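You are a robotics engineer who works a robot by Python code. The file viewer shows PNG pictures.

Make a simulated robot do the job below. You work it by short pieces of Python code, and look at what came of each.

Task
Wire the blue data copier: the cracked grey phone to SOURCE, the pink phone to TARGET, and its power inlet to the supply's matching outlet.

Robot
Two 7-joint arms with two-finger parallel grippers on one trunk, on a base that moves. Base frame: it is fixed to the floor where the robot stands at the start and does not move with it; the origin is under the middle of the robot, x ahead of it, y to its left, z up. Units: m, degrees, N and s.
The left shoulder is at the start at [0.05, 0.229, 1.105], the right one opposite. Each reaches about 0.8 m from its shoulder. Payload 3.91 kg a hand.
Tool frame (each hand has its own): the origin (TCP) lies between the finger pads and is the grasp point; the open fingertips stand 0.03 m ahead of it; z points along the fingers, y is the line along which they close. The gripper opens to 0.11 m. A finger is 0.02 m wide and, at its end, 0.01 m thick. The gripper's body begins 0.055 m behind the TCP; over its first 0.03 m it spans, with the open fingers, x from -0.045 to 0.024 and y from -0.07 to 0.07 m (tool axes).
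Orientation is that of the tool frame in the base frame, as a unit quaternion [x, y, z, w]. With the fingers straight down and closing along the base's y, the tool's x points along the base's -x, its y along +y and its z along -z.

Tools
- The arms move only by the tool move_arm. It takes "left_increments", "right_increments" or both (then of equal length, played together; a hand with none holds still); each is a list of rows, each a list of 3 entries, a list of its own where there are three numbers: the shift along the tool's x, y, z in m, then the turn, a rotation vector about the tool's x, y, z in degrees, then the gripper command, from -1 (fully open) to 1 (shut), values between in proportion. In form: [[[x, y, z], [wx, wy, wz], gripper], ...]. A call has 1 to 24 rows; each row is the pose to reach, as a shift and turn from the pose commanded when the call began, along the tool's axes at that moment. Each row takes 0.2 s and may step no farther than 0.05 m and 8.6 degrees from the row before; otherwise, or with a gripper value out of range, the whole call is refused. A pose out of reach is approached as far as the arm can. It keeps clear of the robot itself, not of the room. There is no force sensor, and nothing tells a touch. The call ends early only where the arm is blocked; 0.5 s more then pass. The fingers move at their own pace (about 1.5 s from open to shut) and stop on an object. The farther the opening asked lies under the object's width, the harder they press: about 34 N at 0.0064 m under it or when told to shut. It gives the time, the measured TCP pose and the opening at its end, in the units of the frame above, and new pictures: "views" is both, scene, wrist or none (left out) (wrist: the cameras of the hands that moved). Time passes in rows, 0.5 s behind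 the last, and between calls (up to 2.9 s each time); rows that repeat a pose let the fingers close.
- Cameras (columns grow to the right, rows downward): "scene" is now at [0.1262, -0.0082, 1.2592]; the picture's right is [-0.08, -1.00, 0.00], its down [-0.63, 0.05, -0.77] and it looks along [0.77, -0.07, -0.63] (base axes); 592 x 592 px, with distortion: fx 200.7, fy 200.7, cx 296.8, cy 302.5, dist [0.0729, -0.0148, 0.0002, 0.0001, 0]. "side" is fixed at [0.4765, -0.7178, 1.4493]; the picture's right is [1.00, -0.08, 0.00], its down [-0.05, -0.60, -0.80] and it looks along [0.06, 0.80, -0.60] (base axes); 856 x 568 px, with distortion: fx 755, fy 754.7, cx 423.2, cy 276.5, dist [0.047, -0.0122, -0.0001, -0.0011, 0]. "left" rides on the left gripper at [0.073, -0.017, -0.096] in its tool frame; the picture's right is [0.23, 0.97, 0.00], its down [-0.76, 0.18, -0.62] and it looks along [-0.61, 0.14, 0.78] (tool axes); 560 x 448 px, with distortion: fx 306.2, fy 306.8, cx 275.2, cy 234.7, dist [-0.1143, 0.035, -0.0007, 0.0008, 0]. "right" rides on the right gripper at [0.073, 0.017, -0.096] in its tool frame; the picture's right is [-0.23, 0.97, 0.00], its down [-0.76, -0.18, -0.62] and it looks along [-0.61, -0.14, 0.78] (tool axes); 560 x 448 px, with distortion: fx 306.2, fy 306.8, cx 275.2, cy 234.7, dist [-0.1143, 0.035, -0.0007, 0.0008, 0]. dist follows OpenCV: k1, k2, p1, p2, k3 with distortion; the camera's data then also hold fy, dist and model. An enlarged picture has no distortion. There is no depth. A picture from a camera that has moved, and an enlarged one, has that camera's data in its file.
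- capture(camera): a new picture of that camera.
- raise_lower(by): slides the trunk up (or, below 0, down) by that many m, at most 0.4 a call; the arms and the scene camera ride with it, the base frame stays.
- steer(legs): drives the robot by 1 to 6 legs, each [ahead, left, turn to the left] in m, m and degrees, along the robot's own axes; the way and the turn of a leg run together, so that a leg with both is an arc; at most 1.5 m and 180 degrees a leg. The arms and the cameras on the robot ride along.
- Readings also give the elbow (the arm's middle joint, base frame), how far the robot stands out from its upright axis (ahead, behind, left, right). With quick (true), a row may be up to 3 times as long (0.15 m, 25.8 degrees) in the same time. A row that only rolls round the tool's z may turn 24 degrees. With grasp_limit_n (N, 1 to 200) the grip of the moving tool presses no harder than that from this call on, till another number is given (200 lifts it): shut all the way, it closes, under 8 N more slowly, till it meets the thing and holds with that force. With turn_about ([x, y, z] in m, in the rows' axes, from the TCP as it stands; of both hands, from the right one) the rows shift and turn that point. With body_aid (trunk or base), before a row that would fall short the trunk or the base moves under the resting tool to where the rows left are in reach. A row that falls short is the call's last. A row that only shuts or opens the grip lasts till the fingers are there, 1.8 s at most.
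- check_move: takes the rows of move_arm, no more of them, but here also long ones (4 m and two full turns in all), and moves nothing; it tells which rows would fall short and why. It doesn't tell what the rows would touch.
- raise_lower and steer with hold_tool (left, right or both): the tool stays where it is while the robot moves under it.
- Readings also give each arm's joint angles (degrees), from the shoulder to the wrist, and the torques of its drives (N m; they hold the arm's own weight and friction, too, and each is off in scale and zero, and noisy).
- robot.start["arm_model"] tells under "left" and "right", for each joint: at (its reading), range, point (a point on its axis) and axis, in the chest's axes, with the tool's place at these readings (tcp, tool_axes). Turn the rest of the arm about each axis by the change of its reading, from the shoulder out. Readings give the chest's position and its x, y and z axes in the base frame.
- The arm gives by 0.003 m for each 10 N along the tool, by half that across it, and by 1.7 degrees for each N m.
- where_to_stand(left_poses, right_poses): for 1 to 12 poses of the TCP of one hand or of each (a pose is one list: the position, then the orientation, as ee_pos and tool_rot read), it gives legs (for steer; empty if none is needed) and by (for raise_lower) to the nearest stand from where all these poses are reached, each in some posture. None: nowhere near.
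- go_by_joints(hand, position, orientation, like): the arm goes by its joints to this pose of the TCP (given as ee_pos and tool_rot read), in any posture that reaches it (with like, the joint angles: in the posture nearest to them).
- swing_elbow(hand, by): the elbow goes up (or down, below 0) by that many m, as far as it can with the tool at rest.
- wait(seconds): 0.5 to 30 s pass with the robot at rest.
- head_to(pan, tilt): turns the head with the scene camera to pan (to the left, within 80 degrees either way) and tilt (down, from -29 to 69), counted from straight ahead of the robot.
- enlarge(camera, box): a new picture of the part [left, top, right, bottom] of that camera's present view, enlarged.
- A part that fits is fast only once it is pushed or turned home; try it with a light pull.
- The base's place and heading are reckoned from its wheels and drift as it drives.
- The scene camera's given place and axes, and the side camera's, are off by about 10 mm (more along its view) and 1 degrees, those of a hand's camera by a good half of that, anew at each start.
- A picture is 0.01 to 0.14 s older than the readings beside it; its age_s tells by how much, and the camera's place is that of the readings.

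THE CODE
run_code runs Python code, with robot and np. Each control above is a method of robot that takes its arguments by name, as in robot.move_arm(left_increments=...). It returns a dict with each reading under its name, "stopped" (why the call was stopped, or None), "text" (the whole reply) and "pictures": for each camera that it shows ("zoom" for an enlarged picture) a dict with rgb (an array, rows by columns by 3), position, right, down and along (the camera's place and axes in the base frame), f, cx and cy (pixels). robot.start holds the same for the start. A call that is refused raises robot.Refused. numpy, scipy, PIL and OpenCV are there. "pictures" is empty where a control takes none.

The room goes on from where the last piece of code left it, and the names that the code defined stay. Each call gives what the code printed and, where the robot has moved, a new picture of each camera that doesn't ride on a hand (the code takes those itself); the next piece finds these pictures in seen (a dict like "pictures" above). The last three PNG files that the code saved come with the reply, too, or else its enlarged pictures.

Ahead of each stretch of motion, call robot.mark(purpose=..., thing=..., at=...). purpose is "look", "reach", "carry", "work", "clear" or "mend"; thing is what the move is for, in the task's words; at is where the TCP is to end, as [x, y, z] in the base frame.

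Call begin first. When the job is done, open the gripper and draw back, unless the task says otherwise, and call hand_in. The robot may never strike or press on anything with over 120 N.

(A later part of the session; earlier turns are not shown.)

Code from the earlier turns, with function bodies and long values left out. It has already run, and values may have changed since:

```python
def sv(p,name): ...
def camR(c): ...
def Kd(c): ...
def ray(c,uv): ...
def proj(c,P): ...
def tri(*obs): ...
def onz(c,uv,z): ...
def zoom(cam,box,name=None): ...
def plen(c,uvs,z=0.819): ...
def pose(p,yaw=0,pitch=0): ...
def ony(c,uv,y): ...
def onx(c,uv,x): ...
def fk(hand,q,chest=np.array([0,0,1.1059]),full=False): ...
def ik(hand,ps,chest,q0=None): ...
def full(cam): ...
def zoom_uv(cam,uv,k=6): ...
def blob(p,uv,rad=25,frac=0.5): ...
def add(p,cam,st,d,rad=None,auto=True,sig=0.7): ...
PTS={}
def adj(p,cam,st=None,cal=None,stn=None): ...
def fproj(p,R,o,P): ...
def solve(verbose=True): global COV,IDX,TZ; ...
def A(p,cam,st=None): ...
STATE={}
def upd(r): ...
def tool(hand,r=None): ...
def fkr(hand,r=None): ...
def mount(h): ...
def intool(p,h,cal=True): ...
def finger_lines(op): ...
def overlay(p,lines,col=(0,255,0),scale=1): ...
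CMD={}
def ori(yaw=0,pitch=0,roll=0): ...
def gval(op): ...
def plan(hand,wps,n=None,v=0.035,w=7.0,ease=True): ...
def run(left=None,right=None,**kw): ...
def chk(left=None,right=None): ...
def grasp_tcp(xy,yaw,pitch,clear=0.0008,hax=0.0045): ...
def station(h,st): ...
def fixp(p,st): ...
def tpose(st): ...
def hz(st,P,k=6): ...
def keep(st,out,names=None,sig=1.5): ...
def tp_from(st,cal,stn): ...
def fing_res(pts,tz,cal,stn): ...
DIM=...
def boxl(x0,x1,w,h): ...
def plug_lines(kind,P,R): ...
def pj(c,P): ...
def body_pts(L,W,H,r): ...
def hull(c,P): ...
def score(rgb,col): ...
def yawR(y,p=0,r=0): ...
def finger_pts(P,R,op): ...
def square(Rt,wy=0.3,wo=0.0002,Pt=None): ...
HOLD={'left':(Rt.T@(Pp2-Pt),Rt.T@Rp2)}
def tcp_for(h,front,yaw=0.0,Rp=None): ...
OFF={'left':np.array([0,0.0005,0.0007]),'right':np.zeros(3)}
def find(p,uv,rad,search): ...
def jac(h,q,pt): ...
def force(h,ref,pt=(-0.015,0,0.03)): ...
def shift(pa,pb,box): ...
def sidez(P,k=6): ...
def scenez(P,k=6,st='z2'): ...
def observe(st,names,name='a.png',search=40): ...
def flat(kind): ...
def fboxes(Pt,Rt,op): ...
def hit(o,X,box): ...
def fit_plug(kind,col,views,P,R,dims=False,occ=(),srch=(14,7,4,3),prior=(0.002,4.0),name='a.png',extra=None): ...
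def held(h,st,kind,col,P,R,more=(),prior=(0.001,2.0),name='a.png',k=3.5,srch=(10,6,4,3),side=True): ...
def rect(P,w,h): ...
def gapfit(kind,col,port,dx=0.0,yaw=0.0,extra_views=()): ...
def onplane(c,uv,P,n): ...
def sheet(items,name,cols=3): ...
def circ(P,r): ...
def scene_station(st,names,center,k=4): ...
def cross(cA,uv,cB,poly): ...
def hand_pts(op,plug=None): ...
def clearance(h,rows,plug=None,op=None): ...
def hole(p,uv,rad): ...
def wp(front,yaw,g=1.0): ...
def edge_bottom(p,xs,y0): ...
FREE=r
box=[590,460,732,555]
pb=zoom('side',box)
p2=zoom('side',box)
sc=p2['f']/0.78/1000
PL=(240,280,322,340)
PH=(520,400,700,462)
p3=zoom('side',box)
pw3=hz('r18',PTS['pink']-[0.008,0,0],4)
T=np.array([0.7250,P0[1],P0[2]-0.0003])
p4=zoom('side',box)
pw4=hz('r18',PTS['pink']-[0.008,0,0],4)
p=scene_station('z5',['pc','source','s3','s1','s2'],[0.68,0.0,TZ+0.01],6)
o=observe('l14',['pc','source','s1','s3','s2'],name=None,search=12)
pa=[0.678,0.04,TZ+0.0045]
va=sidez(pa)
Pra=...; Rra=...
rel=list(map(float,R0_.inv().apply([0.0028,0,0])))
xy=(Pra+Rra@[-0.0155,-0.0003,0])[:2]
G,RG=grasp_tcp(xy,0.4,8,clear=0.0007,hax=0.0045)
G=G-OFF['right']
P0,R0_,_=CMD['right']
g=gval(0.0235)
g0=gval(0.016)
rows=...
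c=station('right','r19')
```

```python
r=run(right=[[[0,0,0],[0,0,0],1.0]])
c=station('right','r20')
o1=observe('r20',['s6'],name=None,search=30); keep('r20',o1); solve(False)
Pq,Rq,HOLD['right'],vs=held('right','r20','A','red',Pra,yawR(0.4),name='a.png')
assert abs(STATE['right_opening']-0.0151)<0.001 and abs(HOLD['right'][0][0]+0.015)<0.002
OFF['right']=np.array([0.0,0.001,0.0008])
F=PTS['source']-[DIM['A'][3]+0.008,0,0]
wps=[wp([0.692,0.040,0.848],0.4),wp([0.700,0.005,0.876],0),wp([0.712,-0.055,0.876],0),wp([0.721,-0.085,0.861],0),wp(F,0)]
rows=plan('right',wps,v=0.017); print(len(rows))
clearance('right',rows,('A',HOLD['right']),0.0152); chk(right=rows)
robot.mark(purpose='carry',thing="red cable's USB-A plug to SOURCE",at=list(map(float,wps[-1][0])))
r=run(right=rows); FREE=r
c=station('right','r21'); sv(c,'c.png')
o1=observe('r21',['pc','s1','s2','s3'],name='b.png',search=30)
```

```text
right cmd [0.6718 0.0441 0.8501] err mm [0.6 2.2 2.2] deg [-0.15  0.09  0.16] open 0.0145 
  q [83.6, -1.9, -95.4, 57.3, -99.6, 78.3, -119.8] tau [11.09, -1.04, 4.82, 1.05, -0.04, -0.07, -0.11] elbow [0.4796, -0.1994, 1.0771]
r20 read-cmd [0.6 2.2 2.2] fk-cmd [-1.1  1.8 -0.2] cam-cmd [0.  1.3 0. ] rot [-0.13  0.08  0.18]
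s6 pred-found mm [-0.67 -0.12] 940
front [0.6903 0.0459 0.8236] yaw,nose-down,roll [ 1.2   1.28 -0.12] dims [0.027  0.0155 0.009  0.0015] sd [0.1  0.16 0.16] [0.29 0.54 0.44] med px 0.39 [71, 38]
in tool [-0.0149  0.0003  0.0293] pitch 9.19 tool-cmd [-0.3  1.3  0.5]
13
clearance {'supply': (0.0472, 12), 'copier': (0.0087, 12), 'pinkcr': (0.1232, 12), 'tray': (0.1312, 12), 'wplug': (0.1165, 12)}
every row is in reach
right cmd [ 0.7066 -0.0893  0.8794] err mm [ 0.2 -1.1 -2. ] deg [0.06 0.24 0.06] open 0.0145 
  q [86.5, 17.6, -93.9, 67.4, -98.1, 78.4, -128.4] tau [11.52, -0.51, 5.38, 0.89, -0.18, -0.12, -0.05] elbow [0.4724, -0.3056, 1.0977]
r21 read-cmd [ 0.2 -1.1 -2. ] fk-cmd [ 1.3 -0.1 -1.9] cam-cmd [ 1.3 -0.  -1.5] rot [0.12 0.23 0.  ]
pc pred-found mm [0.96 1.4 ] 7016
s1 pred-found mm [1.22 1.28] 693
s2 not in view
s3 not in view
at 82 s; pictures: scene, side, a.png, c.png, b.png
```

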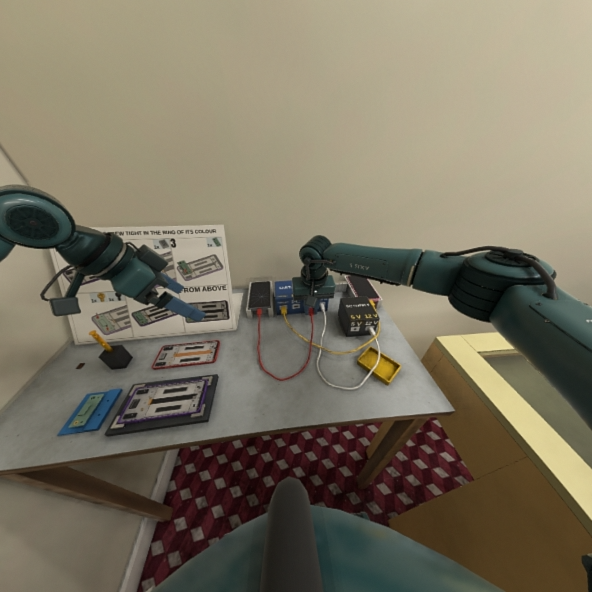

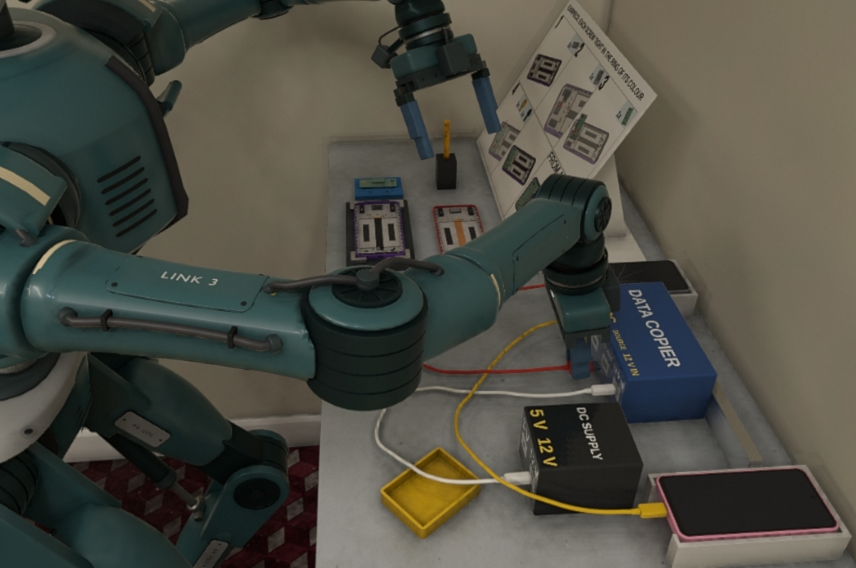

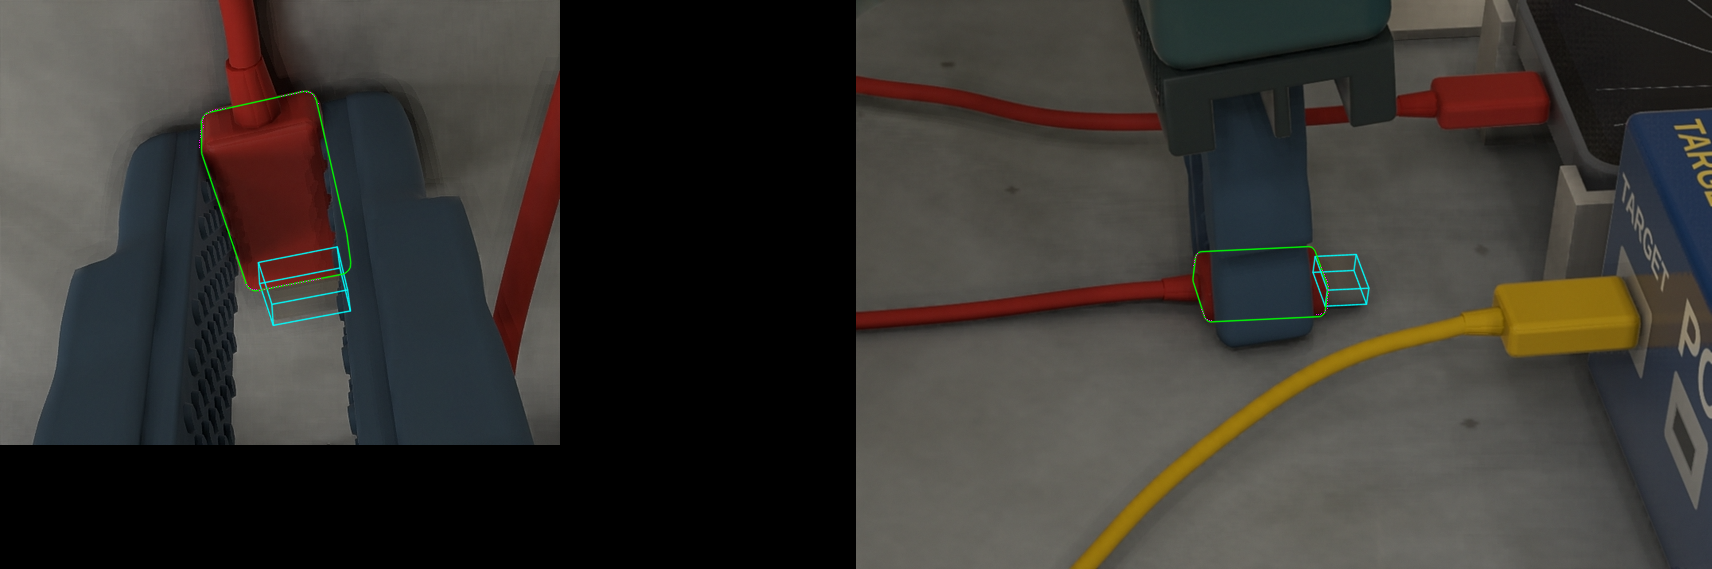

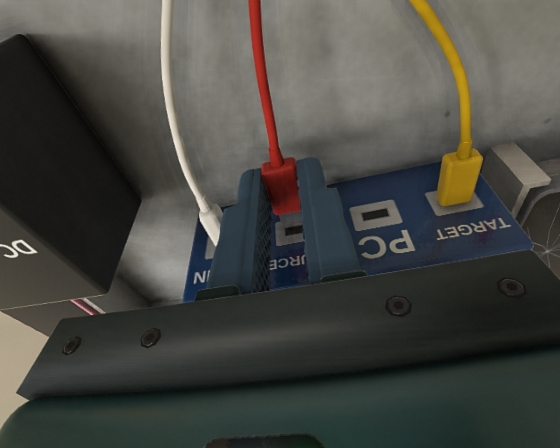

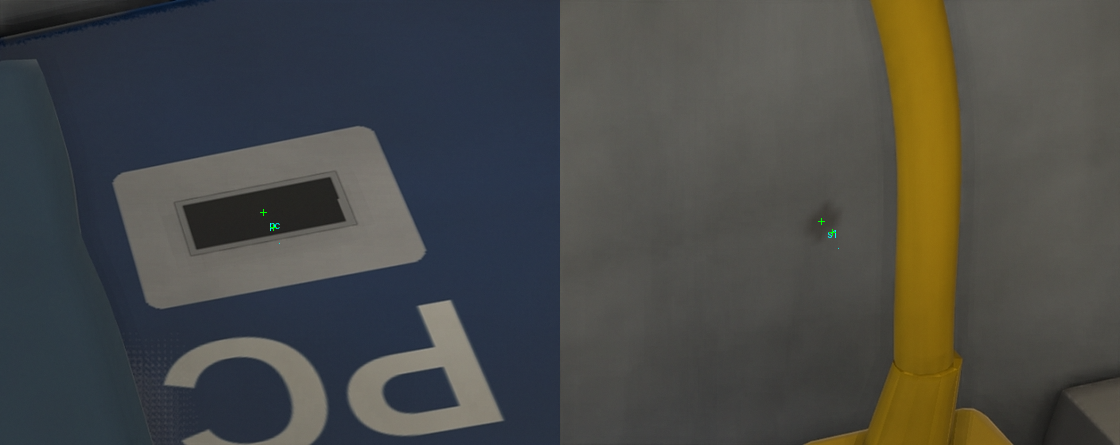

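```python
keep('r21',o1)
cl=station('left','l15'); o=observe('l15',['pc','s1','s2'],name=None,search=12); keep('l15',o,sig=1.0); solve(False)
Pt,Rt=tpose('r21'); t,M=HOLD['right']
vL=adj(hz('l15',PTS['source']-[0.02,0,0],6),'left','l15')
Pq,Rq,H2,vs=held('right','r21','A','red',Pt+Rt@t,Rt@M,more=[vL],prior=(0.001,1.5),k=4.5,name='b.png')
print('pred',Pt+Rt@t,'tip-port',(Pq+Rq@[DIM['A'][3],0,0]-PTS['source'])*1000)
sheet([overlay(v,rect(PTS['source'],0.0145,0.0065)+rect(np.array([PTS['source'][0],*(Pq+Rq@[DIM['A'][3],0,0])[1:]]),0.012,0.0045)) for v in vs]+[sidez([0.6,-0.08,0.83],4)],'a.png',2)
```

```text
l15 read-cmd [-2.5 -0.4 -1.9] fk-cmd [-1.  -0.5 -2.2] cam-cmd [-0.2 -1.3  0.3] rot [ 0.12 -0.11  0.23]
pc pred-found mm [0.67 1.01] 592
s1 pred-found mm [0.53 0.91] 76
s2 pred-found mm [0.56 0.85] 103
front [ 0.7274 -0.0891  0.8524] yaw,nose-down,roll [-0.41 -0.07  0.17] dims [0.027  0.0155 0.009  0.0015] sd [0.08 0.11 0.12] [0.28 0.35 0.28] med px 0.46 [94, 35, 13]
in tool [-0.0148  0.0002  0.029 ] pitch 8.94 tool-cmd [ 1.6  0.1 -0.7]
pred [ 0.7275 -0.089   0.8521] tip-port [-6.6133 -1.0114 -1.1847]
at 82 s; pictures: b.png, a.png
```

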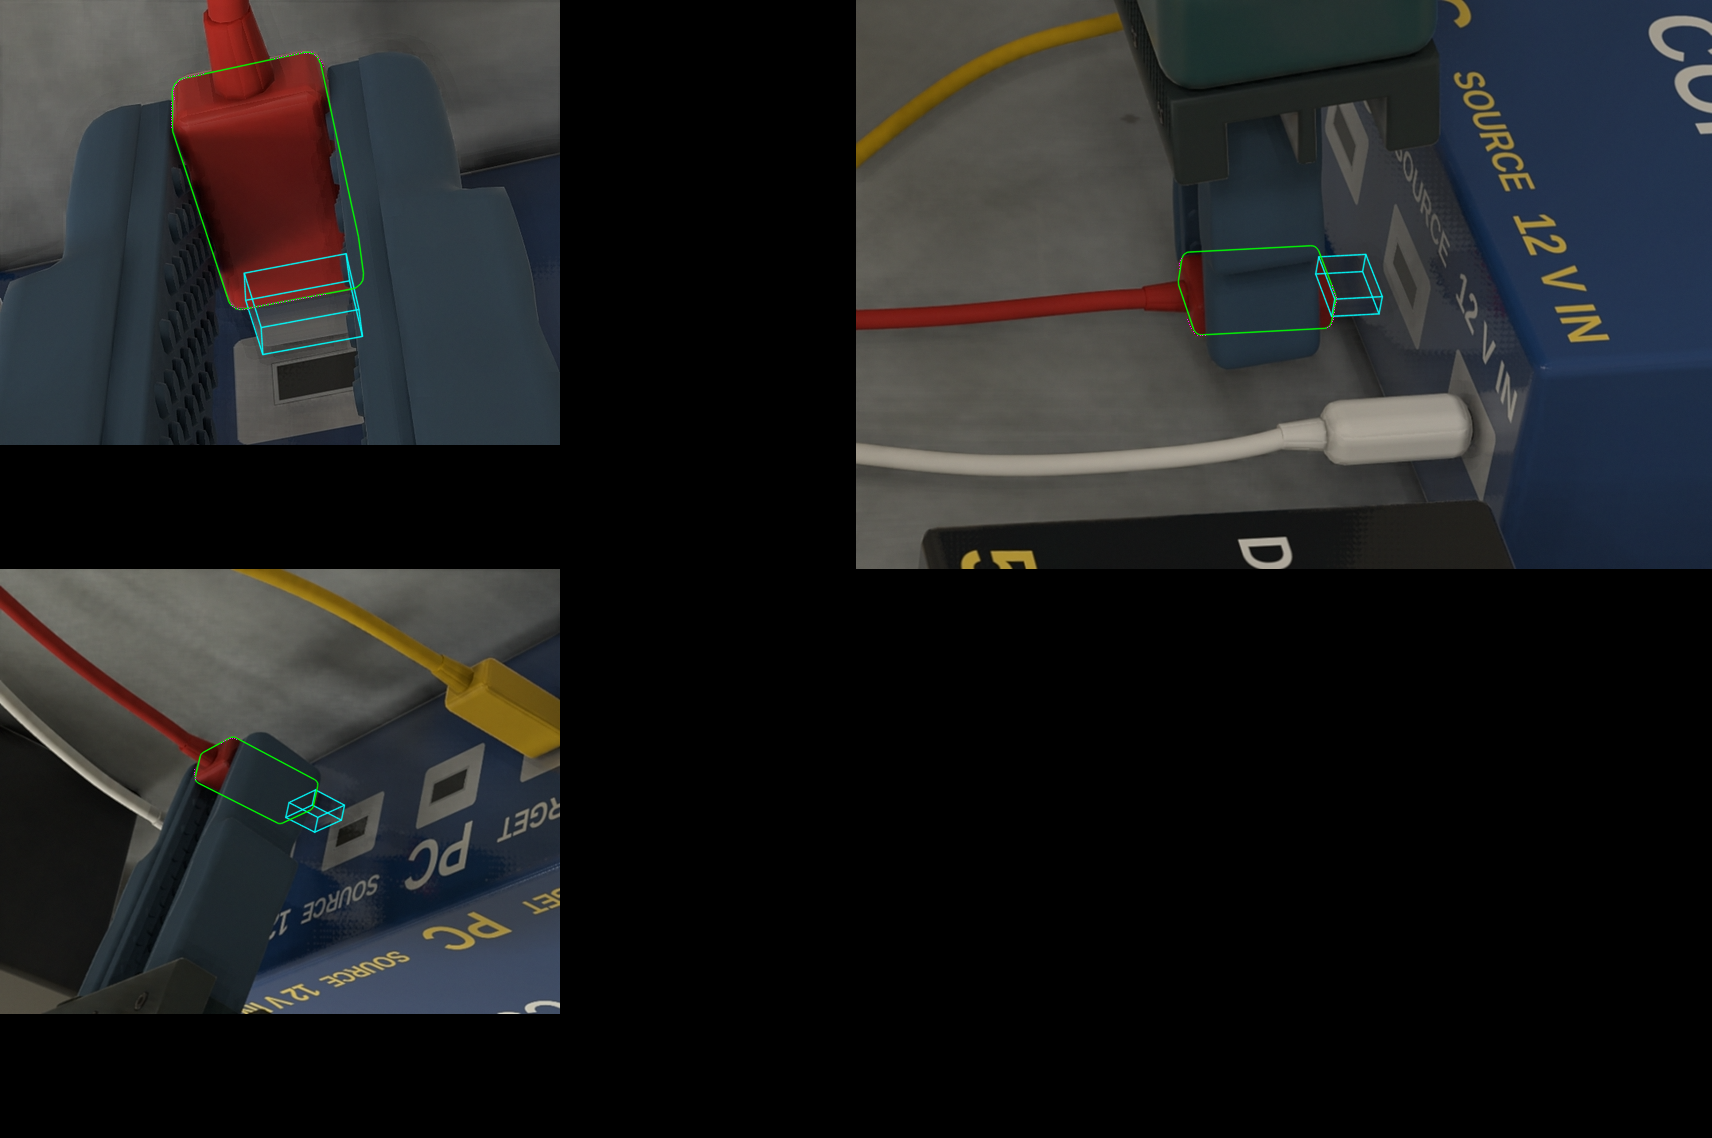

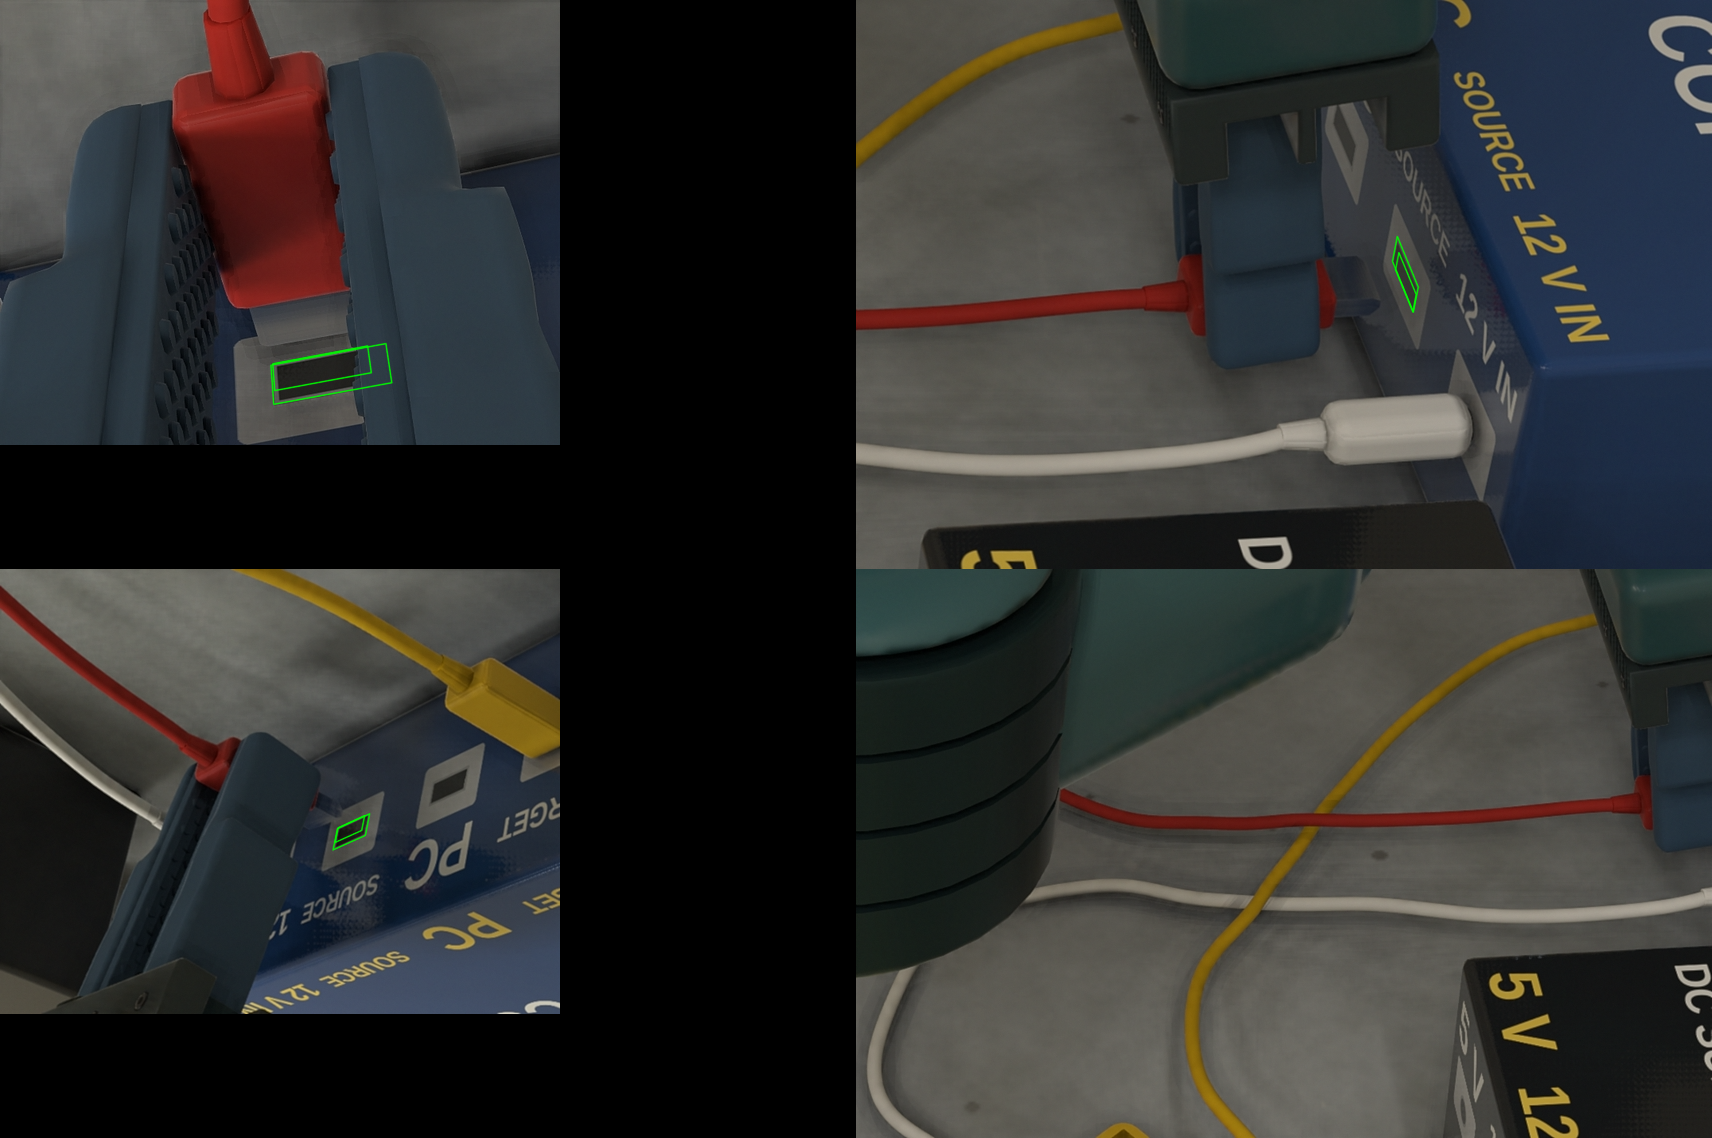

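```python
HOLD['right']=H2
P0,R0_,_=CMD['right']
robot.mark(purpose='work',thing="push the red USB-A plug into SOURCE",at=list(map(float,P0+[0.0235,0.0011,0.0012])))
r=run(right=plan('right',[(P0+[0.0043,0.0011,0.0012],R0_,1.0)],n=2)); FREE=r
c=station('right','r22'); o1=observe('r22',['pc','s1'],name=None,search=30); keep('r22',o1); solve(False)
Pt,Rt=tpose('r22'); t,M=HOLD['right']
Pq,Rq,H2,vs=held('right','r22','A','red',Pt+Rt@t,Rt@M,prior=(0.001,1.0),k=4.5,name='b.png')
print('pred',Pt+Rt@t,'tip-port',(Pq+Rq@[DIM['A'][3],0,0]-PTS['source'])*1000)
```

```text
right cmd [ 0.7109 -0.0882  0.8806] err mm [ 1.6 -1.   1.5] deg [0.17 0.24 0.07] open 0.0145 
  q [86.7, 17.0, -93.7, 66.2, -97.9, 78.6, -129.0] tau [11.45, 0.11, 5.31, 0.93, -0.17, -0.15, -0.06] elbow [0.4745, -0.3034, 1.1018]
r22 read-cmd [ 1.6 -1.   1.5] fk-cmd [ 0.5 -0.1 -0.3] cam-cmd [ 1.   0.7 -2.1] rot [0.17 0.21 0.01]
pc pred-found mm [0.5 0.4] 6924
s1 pred-found mm [ 0.86 -0.01] 724
front [ 0.7311 -0.088   0.8546] yaw,nose-down,roll [-0.44 -0.14  0.2 ] dims [0.027  0.0155 0.009  0.0015] sd [0.08 0.1  0.12] [0.27 0.35 0.26] med px 0.45 [93, 38]
in tool [-0.0149  0.0002  0.029 ] pitch 8.85 tool-cmd [0.9 0.1 0.3]
pred [ 0.731  -0.088   0.8546] tip-port [-2.9201  0.191   1.0439]
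at 83 s; pictures: scene, side, b.png
```

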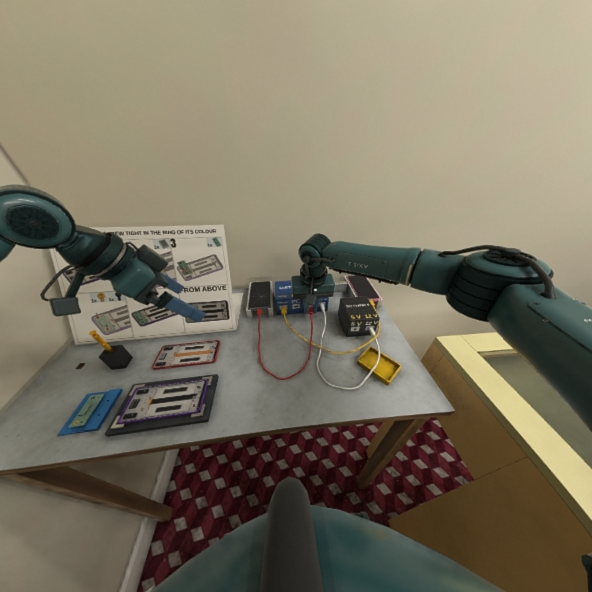

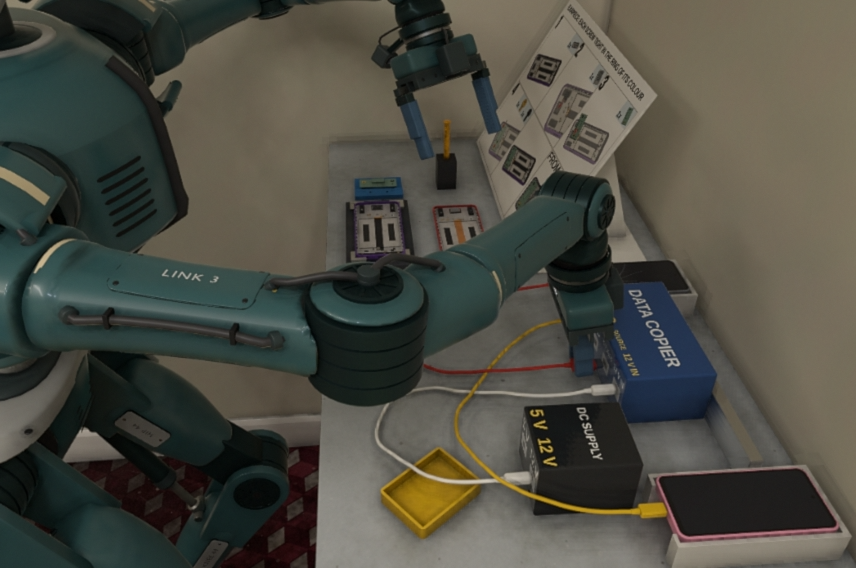

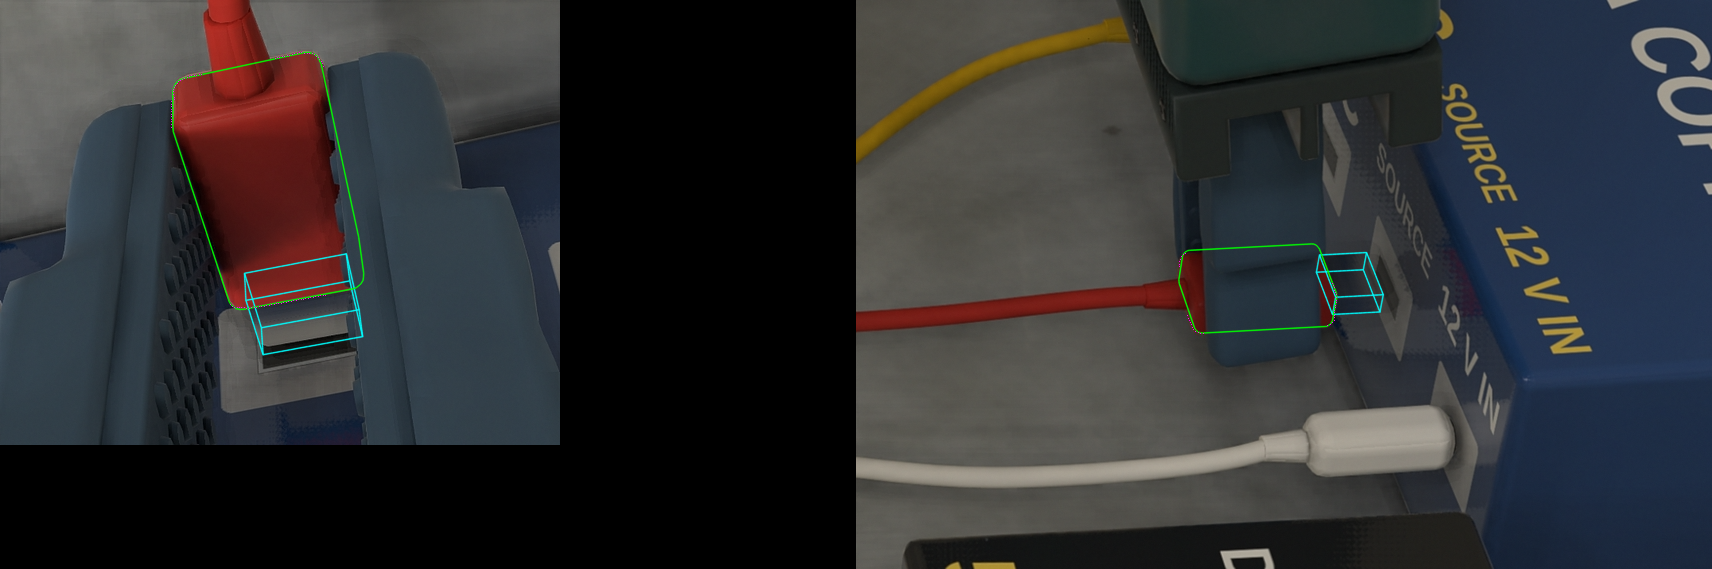

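```python
P0,R0_,_=CMD['right']; PRE=P0.copy()
a=P0+[0.0018,0,-0.0008]; b=P0+[0.0195,0,-0.0006]
box=[535,315,677,410]; pb=zoom('side',box); sc=pb['f']/0.9/1000
r=run(right=plan('right',[(a,R0_,1.0),(b,R0_,1.0)],n=7)); print('F',force('right',FREE))
p2=zoom('side',box); print('copier',shift(pb,p2,(650,40,800,300))[0]/sc)
print('front-port mm',gapfit('A','red',PTS['source'],dx=-0.0005))
c=station('right','r23'); sheet([p2,hz('r23',PTS['source']-[0.008,0,0],4)],'b.png',2)
```

```text
right cmd [ 0.7304 -0.0882  0.88  ] err mm [-5.8 -0.1  1.1] deg [0.06 1.28 0.06] open 0.0145 
  q [86.3, 13.9, -93.3, 58.9, -96.6, 79.1, -133.5] tau [13.9, 0.35, 5.71, -1.05, -1.78, -1.87, -0.08] elbow [0.4766, -0.2877, 1.0977]
F [11.1  0.9 -1.2]
copier [ 0.5401 -0.2169]
front [ 0.7434 -0.088   0.8539] yaw,nose-down,roll [-0.17  0.27 -0.18] dims [0.027  0.0155 0.009  0.0015] sd [0.19 0.43 0.44] [0.73 0.72 0.62] med px 0.43 [37]
front-port mm 0.09
r23 read-cmd [-5.8 -0.1  1.1] fk-cmd [-5.6 -1.   0.2] cam-cmd [-4.5  1.1 -1.3] rot [0.04 1.26 0.11]
at 85 s; pictures: scene, side, b.png
```

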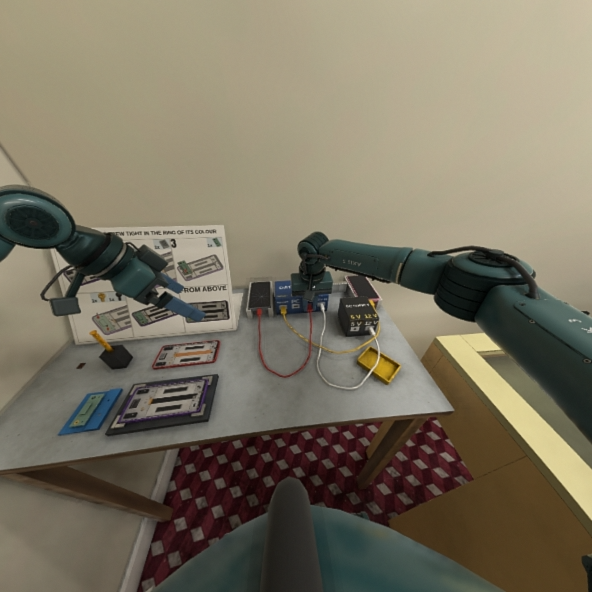

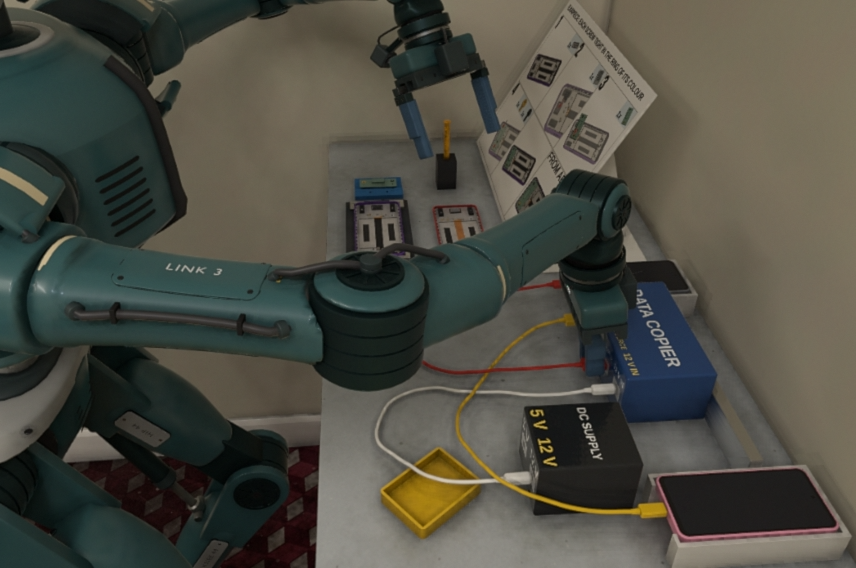

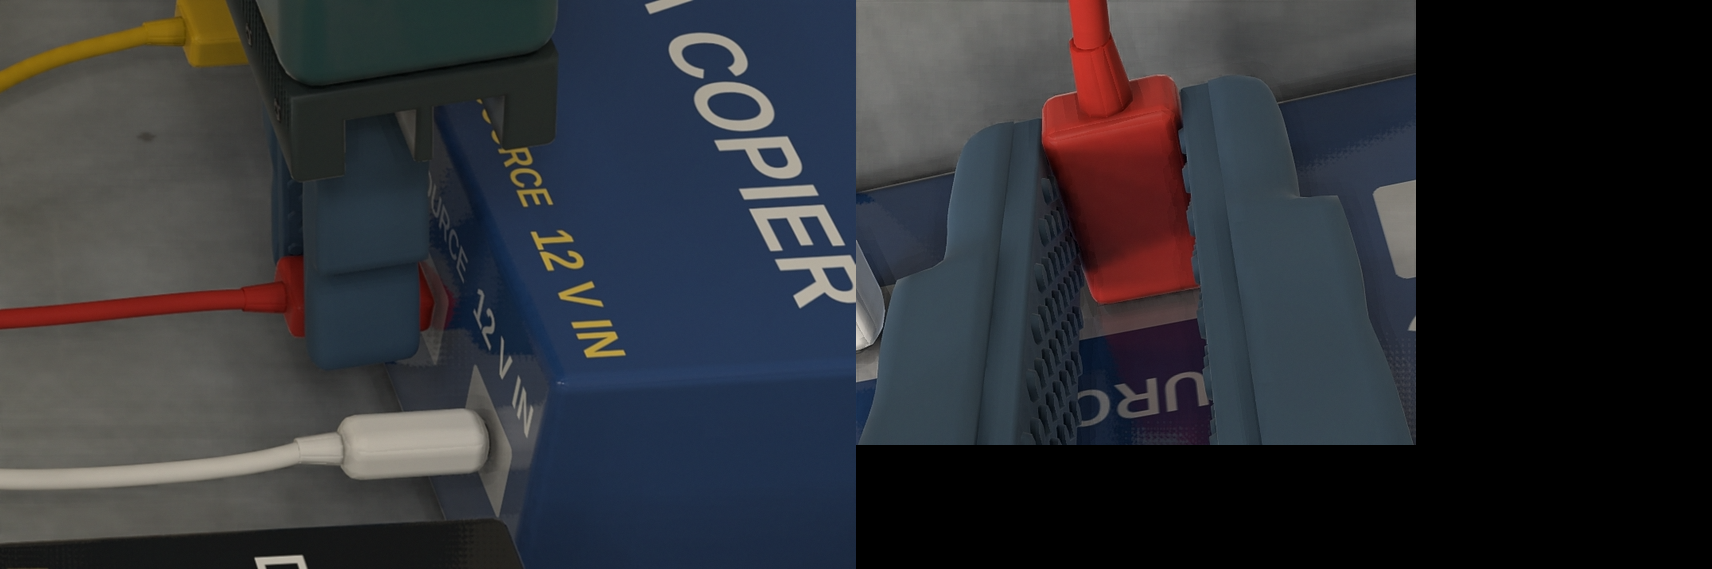

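```python
P0,R0_,_=CMD['right']; PL=(225,268,300,325)
r=run(right=plan('right',[(P0+[0.0042,0,0.0002],R0_,1.0)],n=2)); print('F',force('right',FREE))
p3=zoom('side',box); print('copier',shift(p2,p3,(650,40,800,300))[0]/sc,'plug',shift(p2,p3,PL)[0]/sc)
print('front-port mm',gapfit('A','red',PTS['source']))
sheet([p3,hz('r23',PTS['source']-[0.008,0,0],4)],'b.png',2)
```

```text
right cmd [ 0.7346 -0.0882  0.8802] err mm [-9.6  0.1  1.2] deg [-0.16  1.97  0.04] open 0.0145 
  q [86.3, 13.0, -93.3, 57.2, -96.1, 79.8, -134.5] tau [14.79, 0.53, 6.68, -1.96, -2.68, -3.31, -0.12] elbow [0.4766, -0.2824, 1.0978]
F [18.8  2.5 -2.1]
copier [0.0003 0.0005] plug [ 0.136  -0.3497]
front [ 0.7435 -0.0879  0.8539] yaw,nose-down,roll [-0.1   0.82 -0.12] dims [0.027  0.0155 0.009  0.0015] sd [0.21 0.48 0.49] [0.7  1.09 0.6 ] med px 0.27 [38]
front-port mm 0.18
at 85 s; pictures: scene, side, b.png
```

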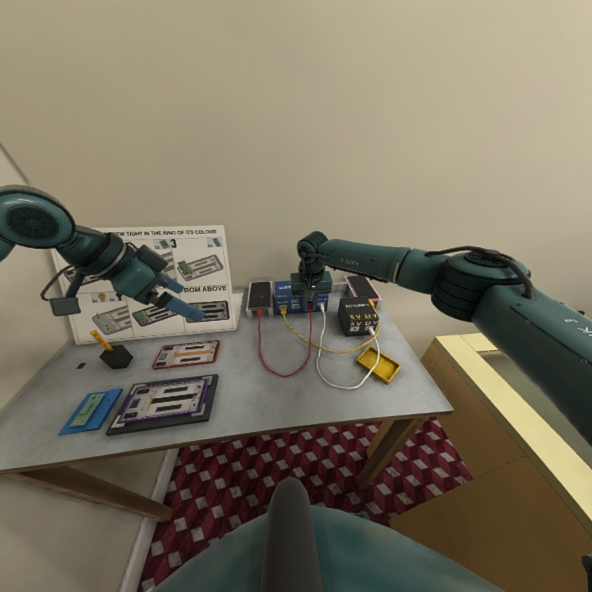

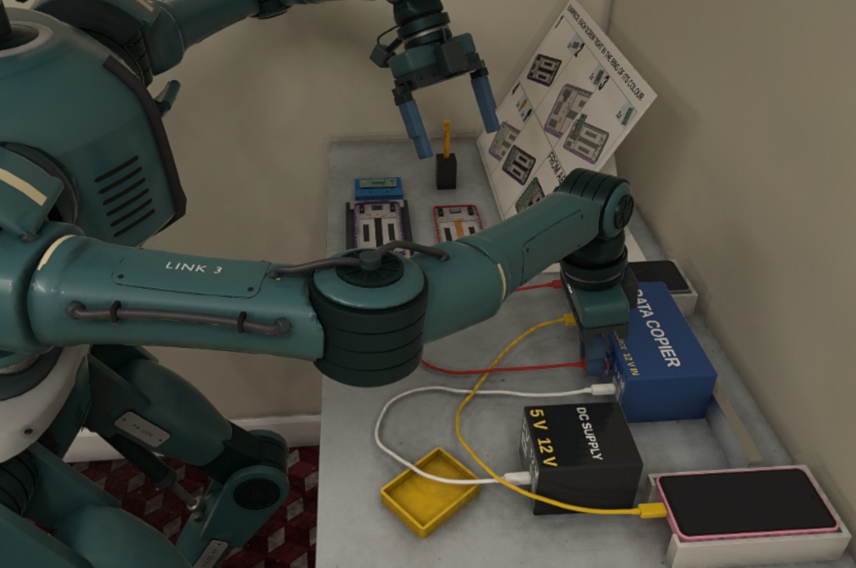

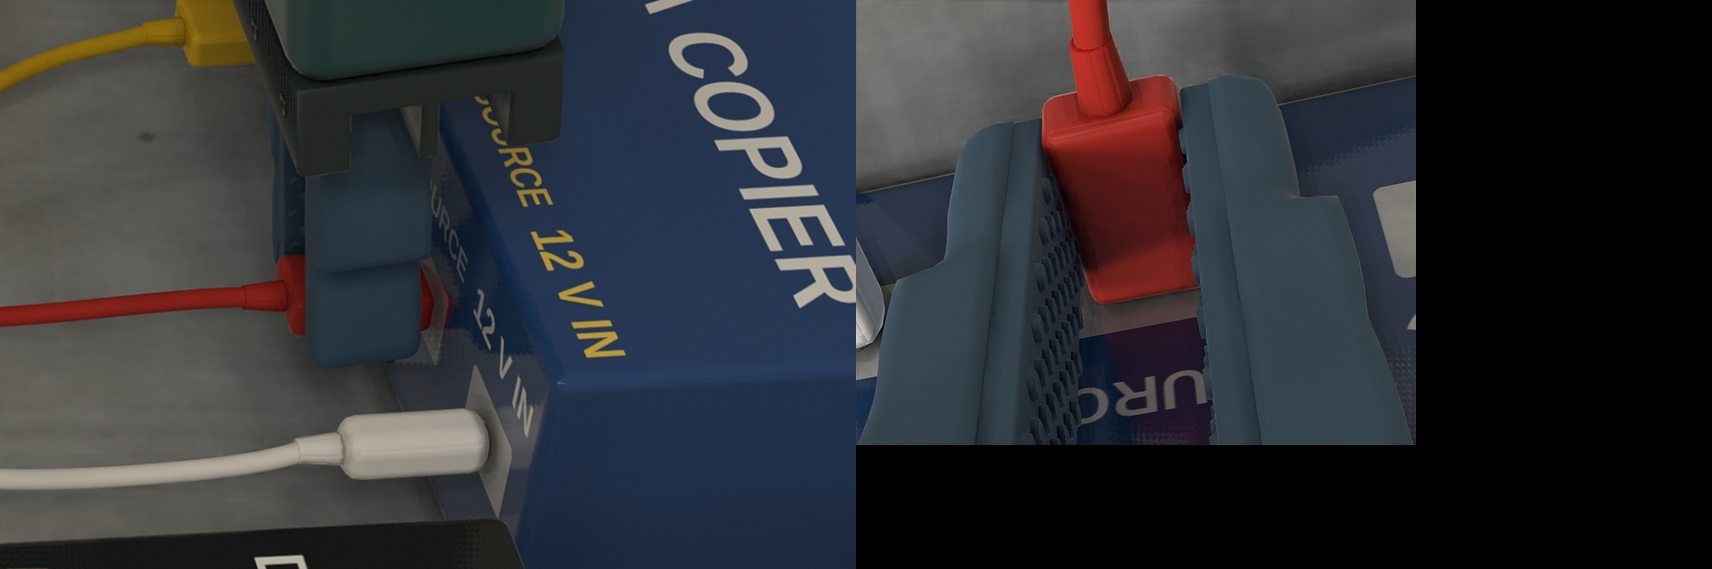

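```python
P0,R0_,_=CMD['right']; T=np.array([0.7210,P0[1],P0[2]-0.0003])
robot.mark(purpose='work',thing="light pull on the red plug in SOURCE",at=list(map(float,T)))
r=run(right=plan('right',[(T,R0_,1.0)],n=3)); print('F',force('right',FREE))
p4=zoom('side',box); print('copier',shift(p3,p4,(650,40,800,300))[0]/sc,'plug',shift(p3,p4,PL)[0]/sc)
sheet([p4,hz('r23',PTS['source']-[0.008,0,0],4)],'b.png',2)
```

```text
right cmd [ 0.721  -0.0882  0.8799] err mm [ 2.9  1.1 -0. ] deg [ 0.05 -0.33  0.06] open 0.0145 
  q [86.5, 15.3, -93.7, 62.4, -98.0, 77.9, -131.2] tau [11.18, -0.79, 5.07, 1.63, 0.54, 0.61, -0.06] elbow [0.4737, -0.2934, 1.0965]
F [-5.1 -0.4  1.3]
copier [-0.1861  0.0402] plug [-0.5852  1.0659]
at 86 s; pictures: scene, side, b.png
```

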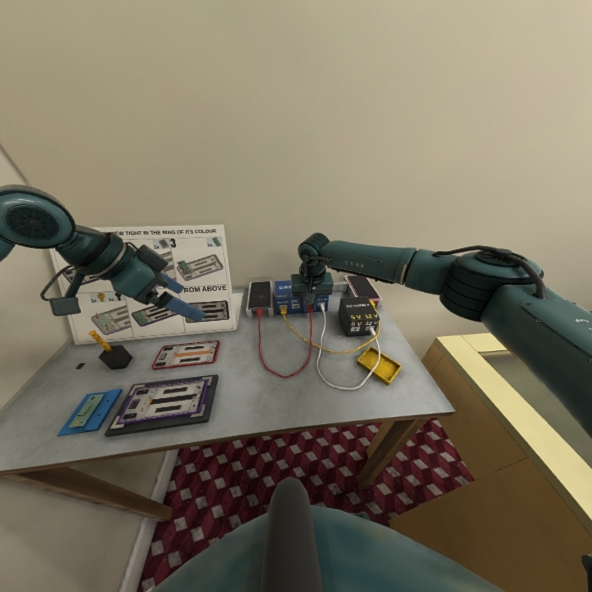

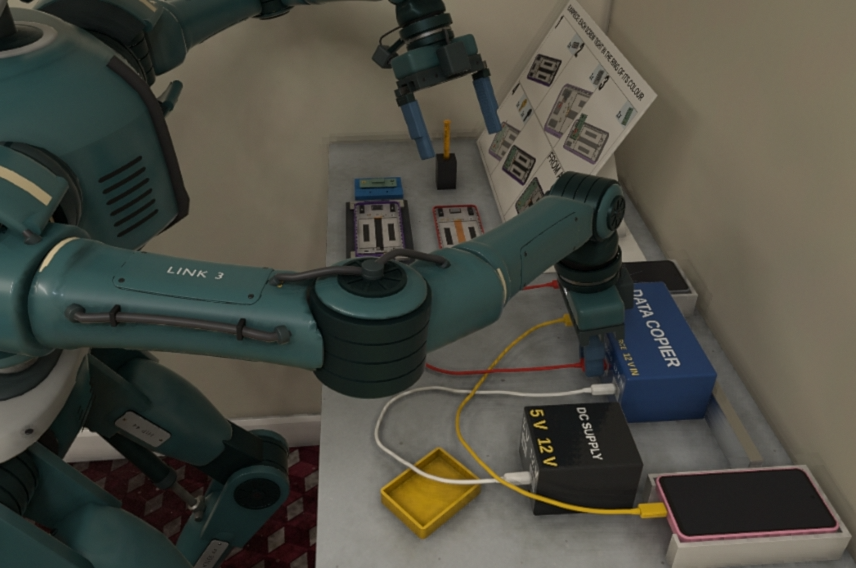

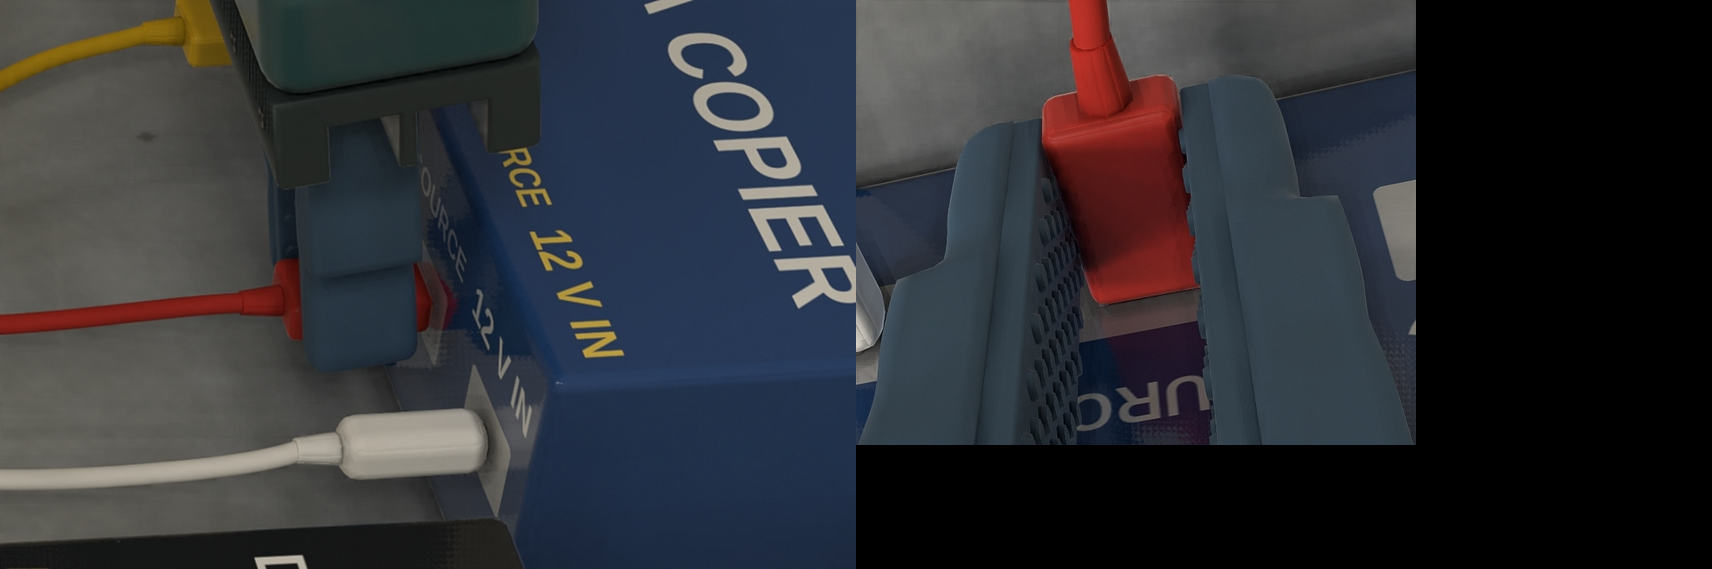

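```python
P0,R0_,_=CMD['right']; END=np.array([0.50,-0.19,1.07])
robot.mark(purpose='clear',thing="red plug in SOURCE",at=list(map(float,END)))
rel=list(map(float,R0_.inv().apply([0.0036,0,0])))
r=run(right=[[rel,[0,0,0],1.0],[rel,[0,0,0],gval(0.024)]])
P0,R0_,_=CMD['right']
rows=plan('right',[(P0+[-0.005,0,0.022],R0_,gval(0.024)),(P0+[-0.04,-0.01,0.07],R0_,gval(0.05)),(END,ori(0,15),-1.0)],v=0.032)
clearance('right',rows); chk(right=rows)
r=run(right=rows)
FIN=[sidez(P-[0.008,0,0]) for P in (PTS['grey']-[0,0.035,0],PTS['source']-[0,0.02,0],np.array([0.627,-0.243,0.8536]),PTS['pink'])]
sheet(FIN,'a.png',2)
c=station('right','r24')
sheet([hz('r24',P,5) for P in (PTS['grey']-[0.01,0.03,0],PTS['source']-[0.01,0.02,0],np.array([0.62,-0.235,0.8536]),PTS['pink']-[0.01,0,0])],'b.png',2)
sv(scenez([0.66,-0.11,TZ+0.02],3,st='z5'),'c.png')
```

```text
right cmd [ 0.7246 -0.0882  0.8799] err mm [-0.7  0.8  2.7] deg [0.05 0.24 0.17] open 0.0238 
  q [86.5, 14.9, -93.5, 61.2, -97.4, 78.4, -132.1] tau [11.64, -0.46, 5.13, 0.66, -0.04, -0.09, -0.17] elbow [0.4743, -0.2922, 1.0958]
clearance {'supply': (0.0504, 0), 'copier': (0.0049, 0), 'pinkcr': (0.1246, 0), 'tray': (0.1295, 5), 'wplug': (0.1227, 5)}
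every row is in reach
right cmd [ 0.5  -0.19  1.07] err mm [-0.6 -1.4  0.3] deg [0.11 0.18 0.01] open 0.1098 
  q [109.0, 53.4, -81.3, 125.0, -80.9, 98.2, -107.5] tau [7.01, -1.21, 4.99, -0.66, -0.1, 0.0, -0.16] elbow [0.3582, -0.4683, 1.1808]
r24 read-cmd [-0.6 -1.4  0.3] fk-cmd [0.6 0.4 0.2] cam-cmd [-0.1 -0.4 -2.9] rot [0.19 0.2  0.01]
at 90 s; pictures: scene, side, a.png, b.png, c.png
```

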